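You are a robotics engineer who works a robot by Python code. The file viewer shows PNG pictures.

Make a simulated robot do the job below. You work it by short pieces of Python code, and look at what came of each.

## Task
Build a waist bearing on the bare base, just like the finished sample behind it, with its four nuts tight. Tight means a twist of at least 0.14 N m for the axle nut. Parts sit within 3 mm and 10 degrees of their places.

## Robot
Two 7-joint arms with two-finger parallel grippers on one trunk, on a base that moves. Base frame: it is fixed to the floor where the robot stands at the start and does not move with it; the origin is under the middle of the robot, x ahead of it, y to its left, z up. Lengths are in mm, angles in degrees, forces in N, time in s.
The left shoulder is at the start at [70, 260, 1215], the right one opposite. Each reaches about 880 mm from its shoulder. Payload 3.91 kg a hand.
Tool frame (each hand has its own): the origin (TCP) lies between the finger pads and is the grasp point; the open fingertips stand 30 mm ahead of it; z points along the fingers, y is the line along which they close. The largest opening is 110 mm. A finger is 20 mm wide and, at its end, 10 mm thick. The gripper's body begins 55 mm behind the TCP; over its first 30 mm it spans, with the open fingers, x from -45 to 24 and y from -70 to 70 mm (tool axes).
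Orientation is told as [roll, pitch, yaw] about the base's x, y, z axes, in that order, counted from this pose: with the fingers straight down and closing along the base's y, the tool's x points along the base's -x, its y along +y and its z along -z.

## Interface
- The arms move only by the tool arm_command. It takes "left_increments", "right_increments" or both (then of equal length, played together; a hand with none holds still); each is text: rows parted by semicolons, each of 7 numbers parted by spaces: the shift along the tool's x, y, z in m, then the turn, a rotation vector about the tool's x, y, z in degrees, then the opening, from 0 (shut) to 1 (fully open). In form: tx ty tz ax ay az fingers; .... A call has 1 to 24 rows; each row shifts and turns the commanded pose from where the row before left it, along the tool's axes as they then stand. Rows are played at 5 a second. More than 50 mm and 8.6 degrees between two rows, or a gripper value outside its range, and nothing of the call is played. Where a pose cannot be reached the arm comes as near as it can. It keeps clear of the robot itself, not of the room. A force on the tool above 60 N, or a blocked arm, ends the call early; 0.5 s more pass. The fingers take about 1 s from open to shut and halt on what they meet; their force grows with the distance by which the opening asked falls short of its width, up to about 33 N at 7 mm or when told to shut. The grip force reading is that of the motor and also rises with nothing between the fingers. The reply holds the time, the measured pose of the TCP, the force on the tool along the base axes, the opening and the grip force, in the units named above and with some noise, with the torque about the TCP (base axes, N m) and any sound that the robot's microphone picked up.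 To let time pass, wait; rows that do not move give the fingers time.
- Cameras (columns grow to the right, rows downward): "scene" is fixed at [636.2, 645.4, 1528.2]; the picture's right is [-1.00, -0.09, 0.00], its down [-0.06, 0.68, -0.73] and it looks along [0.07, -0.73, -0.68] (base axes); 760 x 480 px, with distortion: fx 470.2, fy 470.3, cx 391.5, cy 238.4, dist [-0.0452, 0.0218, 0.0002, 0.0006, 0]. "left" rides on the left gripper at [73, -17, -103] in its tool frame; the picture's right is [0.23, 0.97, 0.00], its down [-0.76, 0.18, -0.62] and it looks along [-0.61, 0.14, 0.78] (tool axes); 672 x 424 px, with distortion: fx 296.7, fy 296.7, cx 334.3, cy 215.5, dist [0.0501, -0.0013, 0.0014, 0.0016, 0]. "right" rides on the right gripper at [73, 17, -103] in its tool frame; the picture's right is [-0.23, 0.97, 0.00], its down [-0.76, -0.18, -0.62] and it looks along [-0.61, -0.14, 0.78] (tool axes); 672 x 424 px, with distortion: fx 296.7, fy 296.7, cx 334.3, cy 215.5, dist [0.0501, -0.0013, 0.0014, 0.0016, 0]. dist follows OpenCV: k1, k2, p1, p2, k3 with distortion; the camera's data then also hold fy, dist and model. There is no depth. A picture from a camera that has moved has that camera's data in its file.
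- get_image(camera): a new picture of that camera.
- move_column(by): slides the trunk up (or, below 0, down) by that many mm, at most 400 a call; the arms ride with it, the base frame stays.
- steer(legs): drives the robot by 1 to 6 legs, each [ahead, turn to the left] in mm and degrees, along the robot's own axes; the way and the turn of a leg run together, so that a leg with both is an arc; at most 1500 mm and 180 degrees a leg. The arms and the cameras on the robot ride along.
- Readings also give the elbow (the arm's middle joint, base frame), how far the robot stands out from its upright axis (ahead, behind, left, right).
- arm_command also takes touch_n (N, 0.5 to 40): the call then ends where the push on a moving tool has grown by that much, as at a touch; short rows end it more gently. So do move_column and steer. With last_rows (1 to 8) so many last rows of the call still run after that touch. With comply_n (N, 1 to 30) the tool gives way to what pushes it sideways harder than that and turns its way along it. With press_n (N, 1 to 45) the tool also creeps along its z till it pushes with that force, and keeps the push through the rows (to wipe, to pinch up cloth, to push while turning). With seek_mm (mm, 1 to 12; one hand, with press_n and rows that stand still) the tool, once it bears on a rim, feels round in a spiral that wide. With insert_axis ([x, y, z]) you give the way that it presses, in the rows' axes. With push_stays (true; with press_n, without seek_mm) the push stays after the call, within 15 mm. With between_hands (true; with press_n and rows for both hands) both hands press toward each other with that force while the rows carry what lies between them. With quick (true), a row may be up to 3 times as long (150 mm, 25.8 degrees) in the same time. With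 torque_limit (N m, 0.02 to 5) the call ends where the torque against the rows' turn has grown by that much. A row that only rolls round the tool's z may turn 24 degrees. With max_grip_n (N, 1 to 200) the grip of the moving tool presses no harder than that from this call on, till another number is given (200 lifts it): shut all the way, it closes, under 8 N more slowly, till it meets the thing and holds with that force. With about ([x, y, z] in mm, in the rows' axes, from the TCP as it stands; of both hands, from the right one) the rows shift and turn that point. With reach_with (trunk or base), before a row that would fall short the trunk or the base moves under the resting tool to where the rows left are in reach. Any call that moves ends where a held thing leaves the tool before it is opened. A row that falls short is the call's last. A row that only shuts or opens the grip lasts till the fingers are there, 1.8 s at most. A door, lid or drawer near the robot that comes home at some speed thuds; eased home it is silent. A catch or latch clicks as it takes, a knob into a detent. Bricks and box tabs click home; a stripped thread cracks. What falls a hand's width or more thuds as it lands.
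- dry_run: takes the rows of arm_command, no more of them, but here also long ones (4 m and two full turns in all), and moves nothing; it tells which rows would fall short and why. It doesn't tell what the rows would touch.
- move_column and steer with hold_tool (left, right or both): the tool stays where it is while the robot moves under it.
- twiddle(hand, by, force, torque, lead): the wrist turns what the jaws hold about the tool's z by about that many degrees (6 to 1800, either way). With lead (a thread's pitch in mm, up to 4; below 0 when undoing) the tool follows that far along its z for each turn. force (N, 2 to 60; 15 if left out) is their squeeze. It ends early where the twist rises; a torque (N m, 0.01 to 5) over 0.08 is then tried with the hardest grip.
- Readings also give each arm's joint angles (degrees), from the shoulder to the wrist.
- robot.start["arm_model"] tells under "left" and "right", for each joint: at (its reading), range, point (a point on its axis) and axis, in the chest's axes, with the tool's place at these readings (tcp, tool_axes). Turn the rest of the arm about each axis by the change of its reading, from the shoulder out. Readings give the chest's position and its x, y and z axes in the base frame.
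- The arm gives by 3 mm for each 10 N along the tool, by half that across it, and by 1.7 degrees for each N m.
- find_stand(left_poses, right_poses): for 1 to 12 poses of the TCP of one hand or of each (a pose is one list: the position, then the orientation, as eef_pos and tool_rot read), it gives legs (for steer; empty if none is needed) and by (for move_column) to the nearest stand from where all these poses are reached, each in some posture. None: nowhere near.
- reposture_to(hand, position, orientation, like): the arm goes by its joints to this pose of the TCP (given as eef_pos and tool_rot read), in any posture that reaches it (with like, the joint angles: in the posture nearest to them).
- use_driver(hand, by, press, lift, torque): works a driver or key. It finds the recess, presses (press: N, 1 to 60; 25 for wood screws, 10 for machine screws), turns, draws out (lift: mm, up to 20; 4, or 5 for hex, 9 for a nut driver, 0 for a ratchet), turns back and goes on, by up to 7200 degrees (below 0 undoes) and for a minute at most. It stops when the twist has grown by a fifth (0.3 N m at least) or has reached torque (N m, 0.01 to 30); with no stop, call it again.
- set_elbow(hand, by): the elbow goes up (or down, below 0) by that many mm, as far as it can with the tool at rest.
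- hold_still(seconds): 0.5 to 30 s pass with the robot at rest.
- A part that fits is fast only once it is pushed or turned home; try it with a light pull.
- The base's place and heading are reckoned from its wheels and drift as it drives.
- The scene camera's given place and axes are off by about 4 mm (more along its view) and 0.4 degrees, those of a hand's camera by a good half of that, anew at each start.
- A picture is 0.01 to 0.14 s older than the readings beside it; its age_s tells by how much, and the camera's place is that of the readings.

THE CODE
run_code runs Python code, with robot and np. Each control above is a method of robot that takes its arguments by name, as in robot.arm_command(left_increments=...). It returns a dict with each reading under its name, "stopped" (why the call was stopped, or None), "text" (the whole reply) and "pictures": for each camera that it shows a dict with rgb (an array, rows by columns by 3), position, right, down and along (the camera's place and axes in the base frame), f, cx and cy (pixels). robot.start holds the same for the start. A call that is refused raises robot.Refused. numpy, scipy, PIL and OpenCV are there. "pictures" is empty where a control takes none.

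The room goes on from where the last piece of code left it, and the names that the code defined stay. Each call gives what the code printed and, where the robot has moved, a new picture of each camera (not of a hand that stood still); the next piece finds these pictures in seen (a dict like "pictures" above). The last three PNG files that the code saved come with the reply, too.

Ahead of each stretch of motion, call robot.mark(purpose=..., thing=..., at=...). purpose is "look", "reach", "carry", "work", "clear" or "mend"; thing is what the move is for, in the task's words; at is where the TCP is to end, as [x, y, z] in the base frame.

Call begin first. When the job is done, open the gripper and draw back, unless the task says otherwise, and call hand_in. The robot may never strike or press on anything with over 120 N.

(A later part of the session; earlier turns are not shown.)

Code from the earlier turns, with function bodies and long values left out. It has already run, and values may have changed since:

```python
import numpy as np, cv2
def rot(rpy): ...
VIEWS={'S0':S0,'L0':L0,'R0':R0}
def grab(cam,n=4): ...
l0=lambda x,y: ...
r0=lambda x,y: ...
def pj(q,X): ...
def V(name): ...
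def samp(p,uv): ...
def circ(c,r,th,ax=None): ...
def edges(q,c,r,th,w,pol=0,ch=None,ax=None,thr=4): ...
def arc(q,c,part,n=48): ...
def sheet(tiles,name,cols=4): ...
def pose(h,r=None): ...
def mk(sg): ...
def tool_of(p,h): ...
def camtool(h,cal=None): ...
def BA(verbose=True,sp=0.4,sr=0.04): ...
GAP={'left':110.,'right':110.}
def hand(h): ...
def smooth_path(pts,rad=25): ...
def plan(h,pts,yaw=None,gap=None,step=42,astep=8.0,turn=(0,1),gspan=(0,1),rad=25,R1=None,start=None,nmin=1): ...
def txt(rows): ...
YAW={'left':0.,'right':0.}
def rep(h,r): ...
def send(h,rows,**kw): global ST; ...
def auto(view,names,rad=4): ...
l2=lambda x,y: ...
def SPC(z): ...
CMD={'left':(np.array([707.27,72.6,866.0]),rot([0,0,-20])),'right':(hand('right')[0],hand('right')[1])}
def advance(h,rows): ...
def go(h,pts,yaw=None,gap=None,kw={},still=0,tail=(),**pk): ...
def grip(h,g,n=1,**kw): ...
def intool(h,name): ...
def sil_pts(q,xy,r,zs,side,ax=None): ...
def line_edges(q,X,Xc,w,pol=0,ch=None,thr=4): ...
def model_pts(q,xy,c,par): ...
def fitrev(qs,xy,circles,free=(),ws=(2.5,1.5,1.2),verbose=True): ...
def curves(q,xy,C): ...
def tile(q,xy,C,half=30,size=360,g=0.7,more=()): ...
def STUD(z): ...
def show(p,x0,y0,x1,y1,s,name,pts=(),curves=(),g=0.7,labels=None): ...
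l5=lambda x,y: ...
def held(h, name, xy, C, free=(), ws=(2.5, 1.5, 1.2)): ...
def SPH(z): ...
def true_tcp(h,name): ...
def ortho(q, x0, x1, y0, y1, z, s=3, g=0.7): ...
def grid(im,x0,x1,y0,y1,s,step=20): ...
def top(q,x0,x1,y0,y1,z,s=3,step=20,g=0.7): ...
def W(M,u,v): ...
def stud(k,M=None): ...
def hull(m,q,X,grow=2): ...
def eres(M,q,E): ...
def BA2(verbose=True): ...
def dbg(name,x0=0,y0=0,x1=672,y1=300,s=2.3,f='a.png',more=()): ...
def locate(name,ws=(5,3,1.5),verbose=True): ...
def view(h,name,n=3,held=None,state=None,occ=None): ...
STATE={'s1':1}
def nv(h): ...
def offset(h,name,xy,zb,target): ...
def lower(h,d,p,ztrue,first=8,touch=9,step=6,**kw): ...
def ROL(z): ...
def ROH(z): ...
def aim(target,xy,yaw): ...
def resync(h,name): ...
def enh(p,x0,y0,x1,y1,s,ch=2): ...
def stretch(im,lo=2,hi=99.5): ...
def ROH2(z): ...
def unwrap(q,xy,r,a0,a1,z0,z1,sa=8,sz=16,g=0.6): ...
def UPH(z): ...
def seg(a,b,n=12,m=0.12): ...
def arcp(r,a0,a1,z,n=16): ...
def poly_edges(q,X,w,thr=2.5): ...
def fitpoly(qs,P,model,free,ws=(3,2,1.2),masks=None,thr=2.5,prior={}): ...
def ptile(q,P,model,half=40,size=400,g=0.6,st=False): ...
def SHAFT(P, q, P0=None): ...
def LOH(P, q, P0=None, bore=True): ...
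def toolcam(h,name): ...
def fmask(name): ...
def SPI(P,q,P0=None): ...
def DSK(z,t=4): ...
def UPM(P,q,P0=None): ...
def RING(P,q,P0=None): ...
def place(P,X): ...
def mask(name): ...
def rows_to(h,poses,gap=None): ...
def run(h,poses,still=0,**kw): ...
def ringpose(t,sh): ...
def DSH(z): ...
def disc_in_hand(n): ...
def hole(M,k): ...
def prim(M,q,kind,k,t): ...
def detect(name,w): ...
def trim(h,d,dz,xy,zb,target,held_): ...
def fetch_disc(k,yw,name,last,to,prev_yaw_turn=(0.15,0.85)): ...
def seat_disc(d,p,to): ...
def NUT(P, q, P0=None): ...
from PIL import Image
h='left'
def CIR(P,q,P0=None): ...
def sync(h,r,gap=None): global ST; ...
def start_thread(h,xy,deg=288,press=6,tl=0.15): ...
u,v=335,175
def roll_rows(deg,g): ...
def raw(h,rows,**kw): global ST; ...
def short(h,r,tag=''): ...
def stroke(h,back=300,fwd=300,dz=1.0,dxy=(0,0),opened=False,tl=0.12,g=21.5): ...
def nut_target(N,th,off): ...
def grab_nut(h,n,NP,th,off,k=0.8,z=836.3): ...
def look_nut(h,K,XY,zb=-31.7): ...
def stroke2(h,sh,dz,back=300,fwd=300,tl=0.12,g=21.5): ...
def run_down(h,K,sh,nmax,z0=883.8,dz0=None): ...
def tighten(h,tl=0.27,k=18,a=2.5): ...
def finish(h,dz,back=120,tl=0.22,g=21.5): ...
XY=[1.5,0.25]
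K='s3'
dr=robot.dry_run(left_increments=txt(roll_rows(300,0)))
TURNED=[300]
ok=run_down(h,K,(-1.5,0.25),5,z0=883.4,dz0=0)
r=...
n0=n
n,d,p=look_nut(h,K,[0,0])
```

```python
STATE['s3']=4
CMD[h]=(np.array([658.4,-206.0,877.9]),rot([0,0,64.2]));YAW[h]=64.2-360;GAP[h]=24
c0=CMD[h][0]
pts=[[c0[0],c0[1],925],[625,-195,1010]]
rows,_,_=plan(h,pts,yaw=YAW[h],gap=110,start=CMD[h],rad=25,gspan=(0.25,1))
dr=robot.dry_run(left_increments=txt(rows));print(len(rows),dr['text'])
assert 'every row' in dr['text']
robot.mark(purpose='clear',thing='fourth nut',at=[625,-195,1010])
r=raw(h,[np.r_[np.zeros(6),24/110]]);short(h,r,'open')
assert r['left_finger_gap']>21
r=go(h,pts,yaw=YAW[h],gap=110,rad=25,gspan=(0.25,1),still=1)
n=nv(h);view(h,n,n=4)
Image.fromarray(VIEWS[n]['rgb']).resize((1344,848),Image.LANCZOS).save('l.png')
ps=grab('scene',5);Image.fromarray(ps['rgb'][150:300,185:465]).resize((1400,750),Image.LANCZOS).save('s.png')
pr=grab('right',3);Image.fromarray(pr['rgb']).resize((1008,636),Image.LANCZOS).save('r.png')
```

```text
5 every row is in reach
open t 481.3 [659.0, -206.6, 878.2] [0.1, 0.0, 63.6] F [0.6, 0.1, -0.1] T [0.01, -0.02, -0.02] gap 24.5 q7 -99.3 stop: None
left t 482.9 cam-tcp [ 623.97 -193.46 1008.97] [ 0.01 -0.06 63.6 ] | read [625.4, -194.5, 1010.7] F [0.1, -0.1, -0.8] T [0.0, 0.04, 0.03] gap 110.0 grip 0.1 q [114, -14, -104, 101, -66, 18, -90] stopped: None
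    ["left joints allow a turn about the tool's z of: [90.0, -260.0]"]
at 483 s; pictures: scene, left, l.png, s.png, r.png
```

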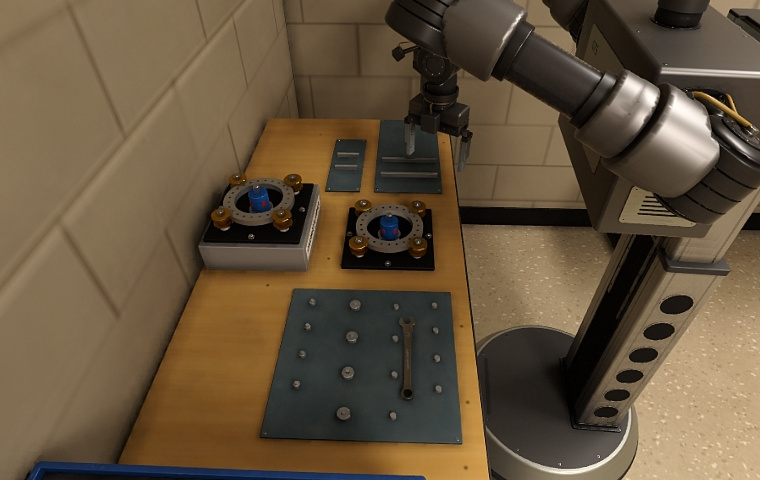

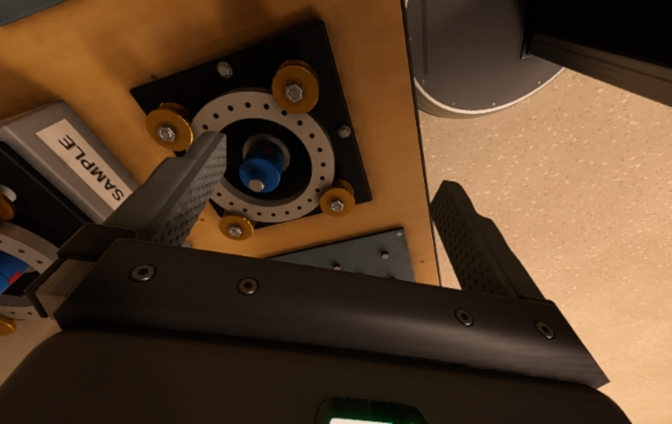

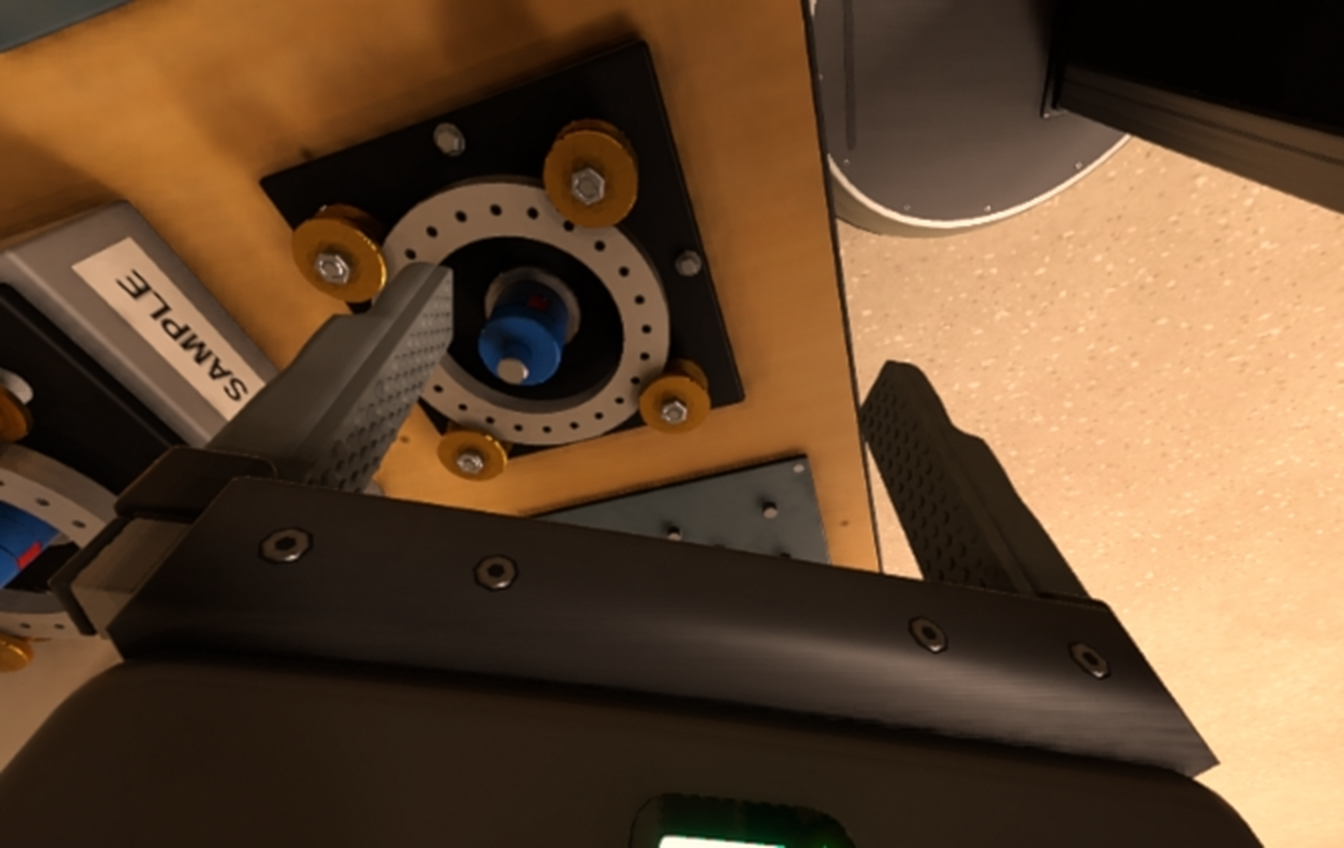

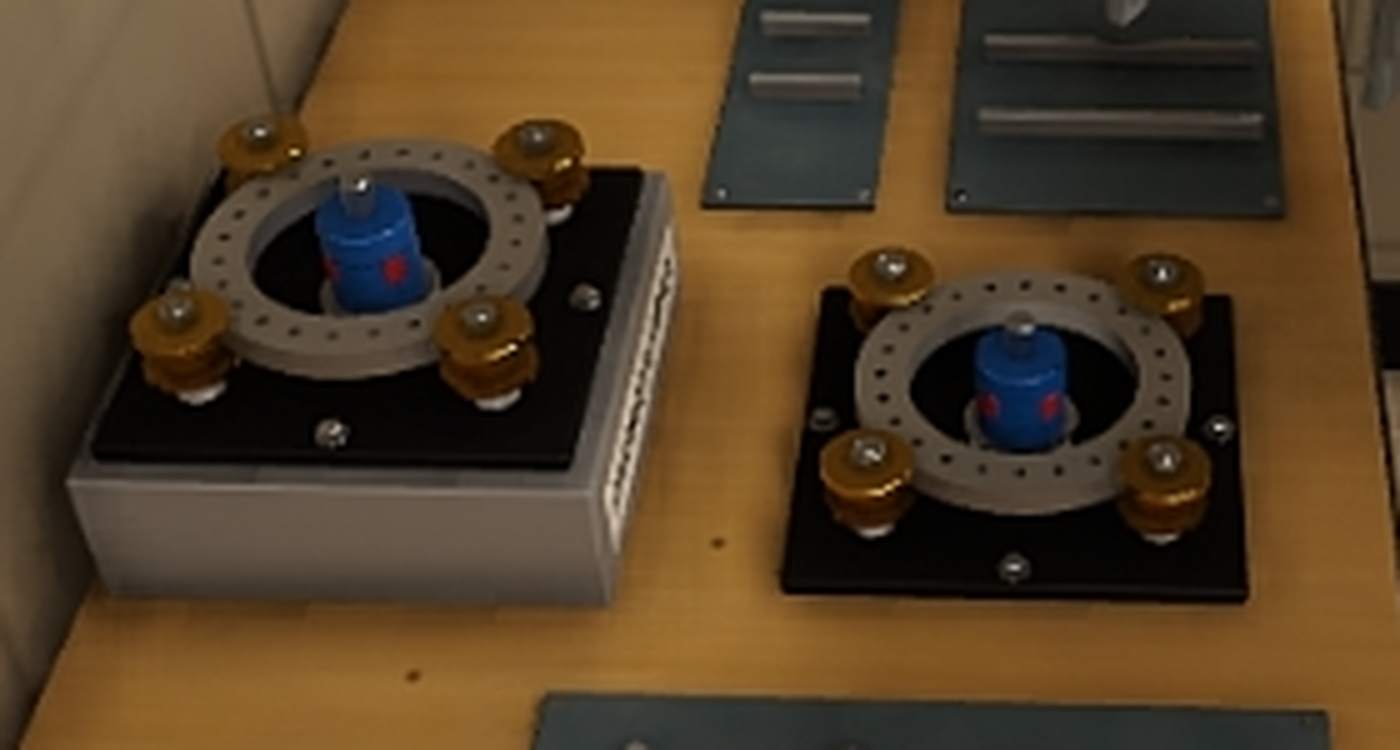

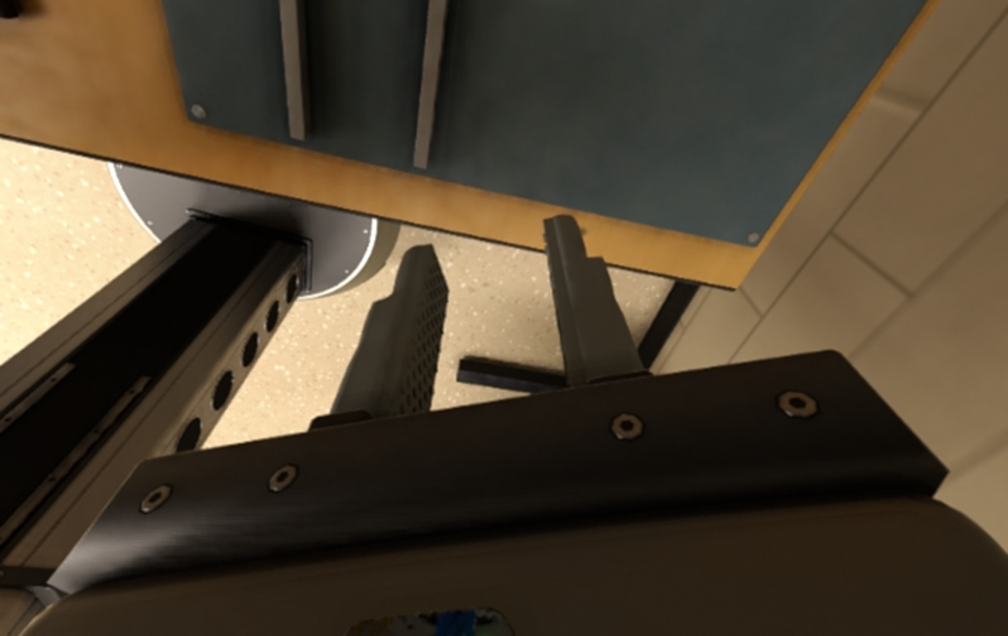

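```python
a=robot.start['pictures']['scene']['rgb'];b=ps['rgb']
im=np.hstack([a[110:450,190:480],b[110:450,190:480]]);Image.fromarray(im).resize((1566,918),Image.LANCZOS).save('s.png')
Image.fromarray(np.vstack([a[280:445,255:470],b[280:445,255:470]])).resize((860,1320),Image.LANCZOS).save('m.png')
```

```text
at 483 s; pictures: s.png, m.png
```

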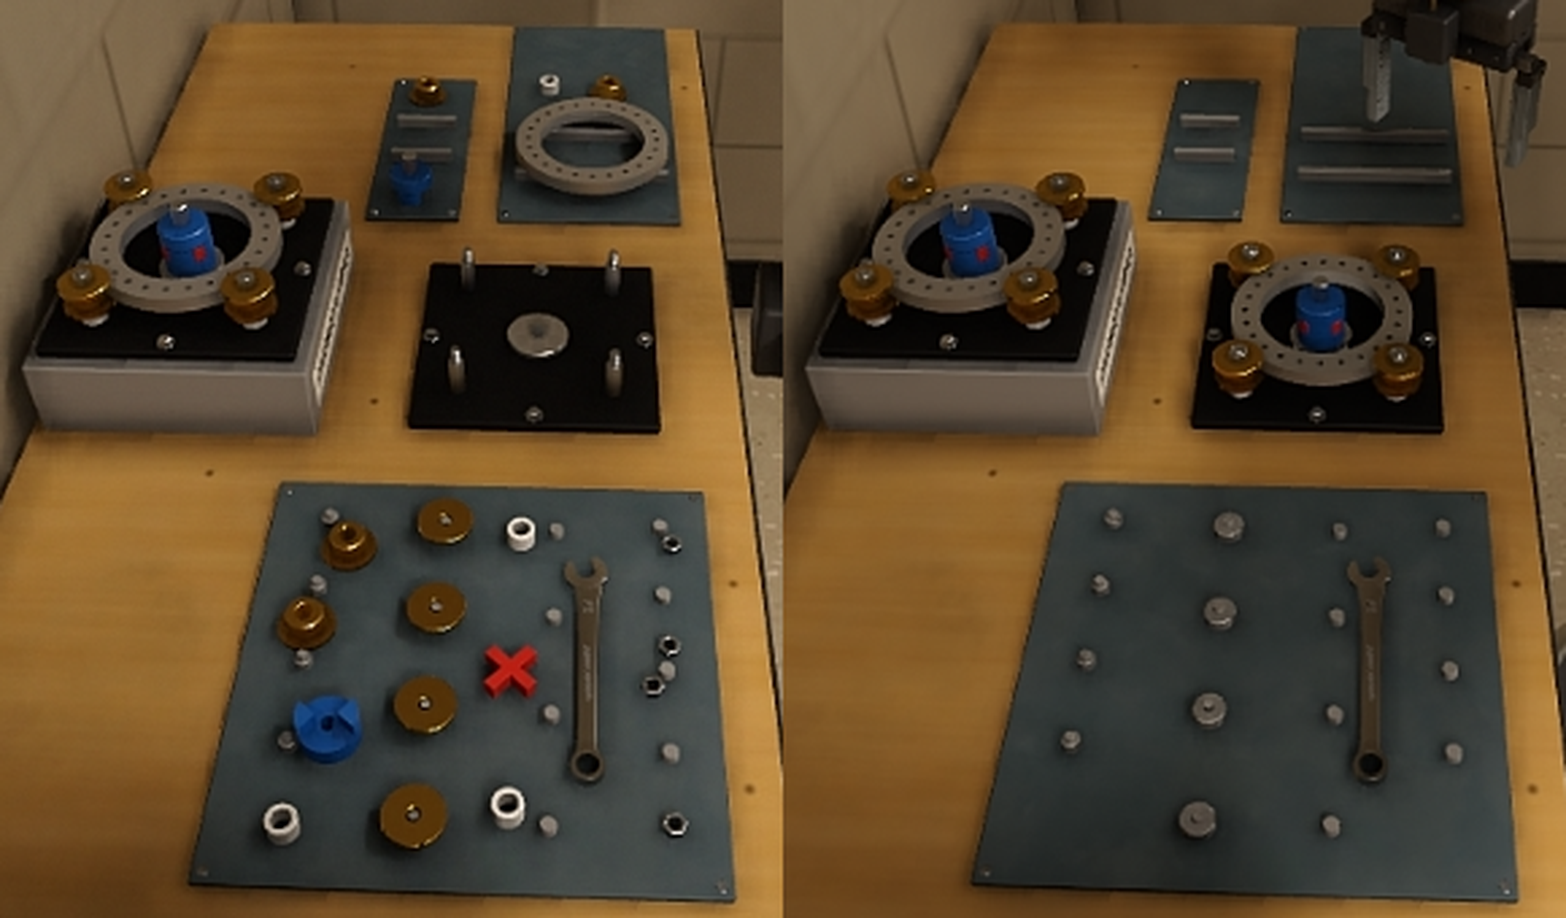

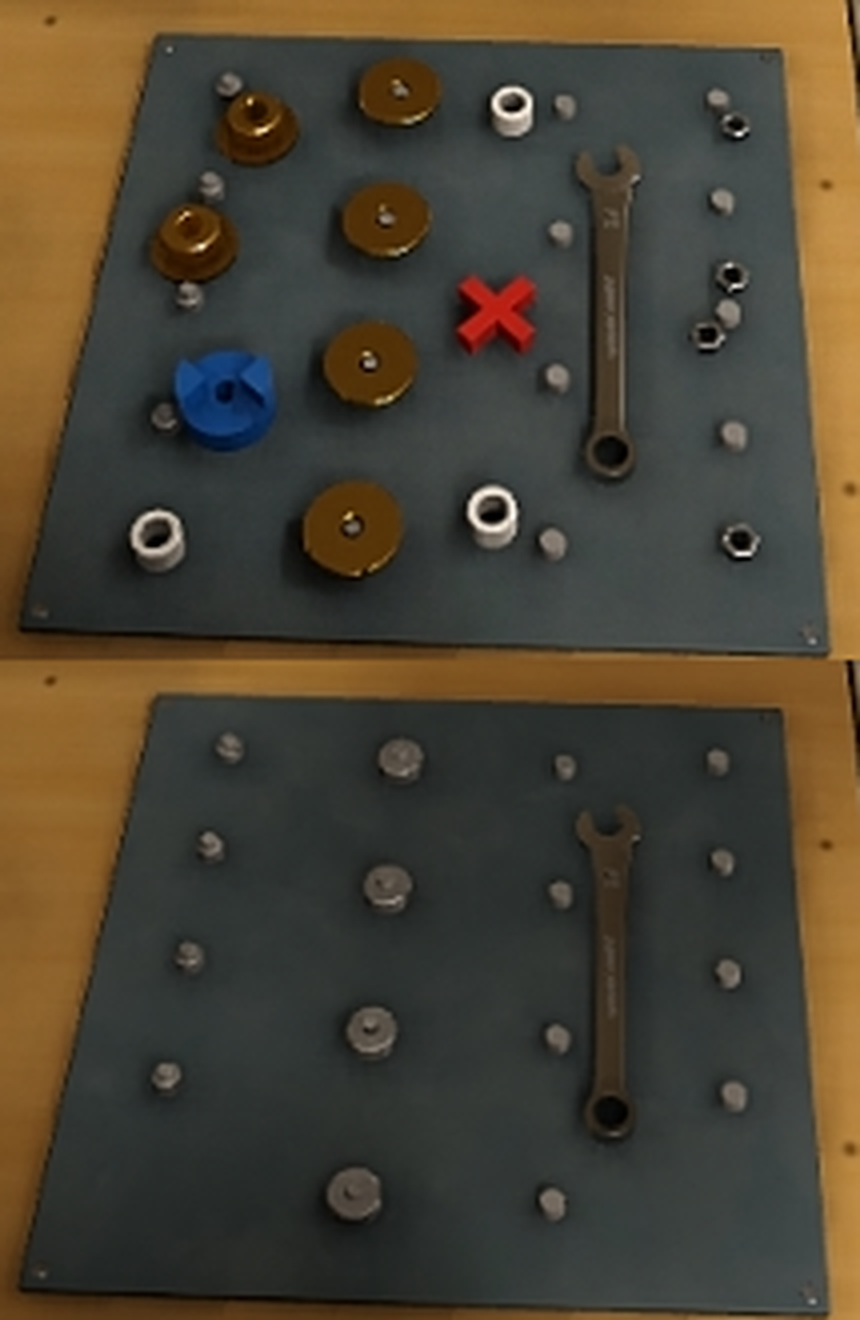

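Request:
hand_in()

```text
Handed in.
```

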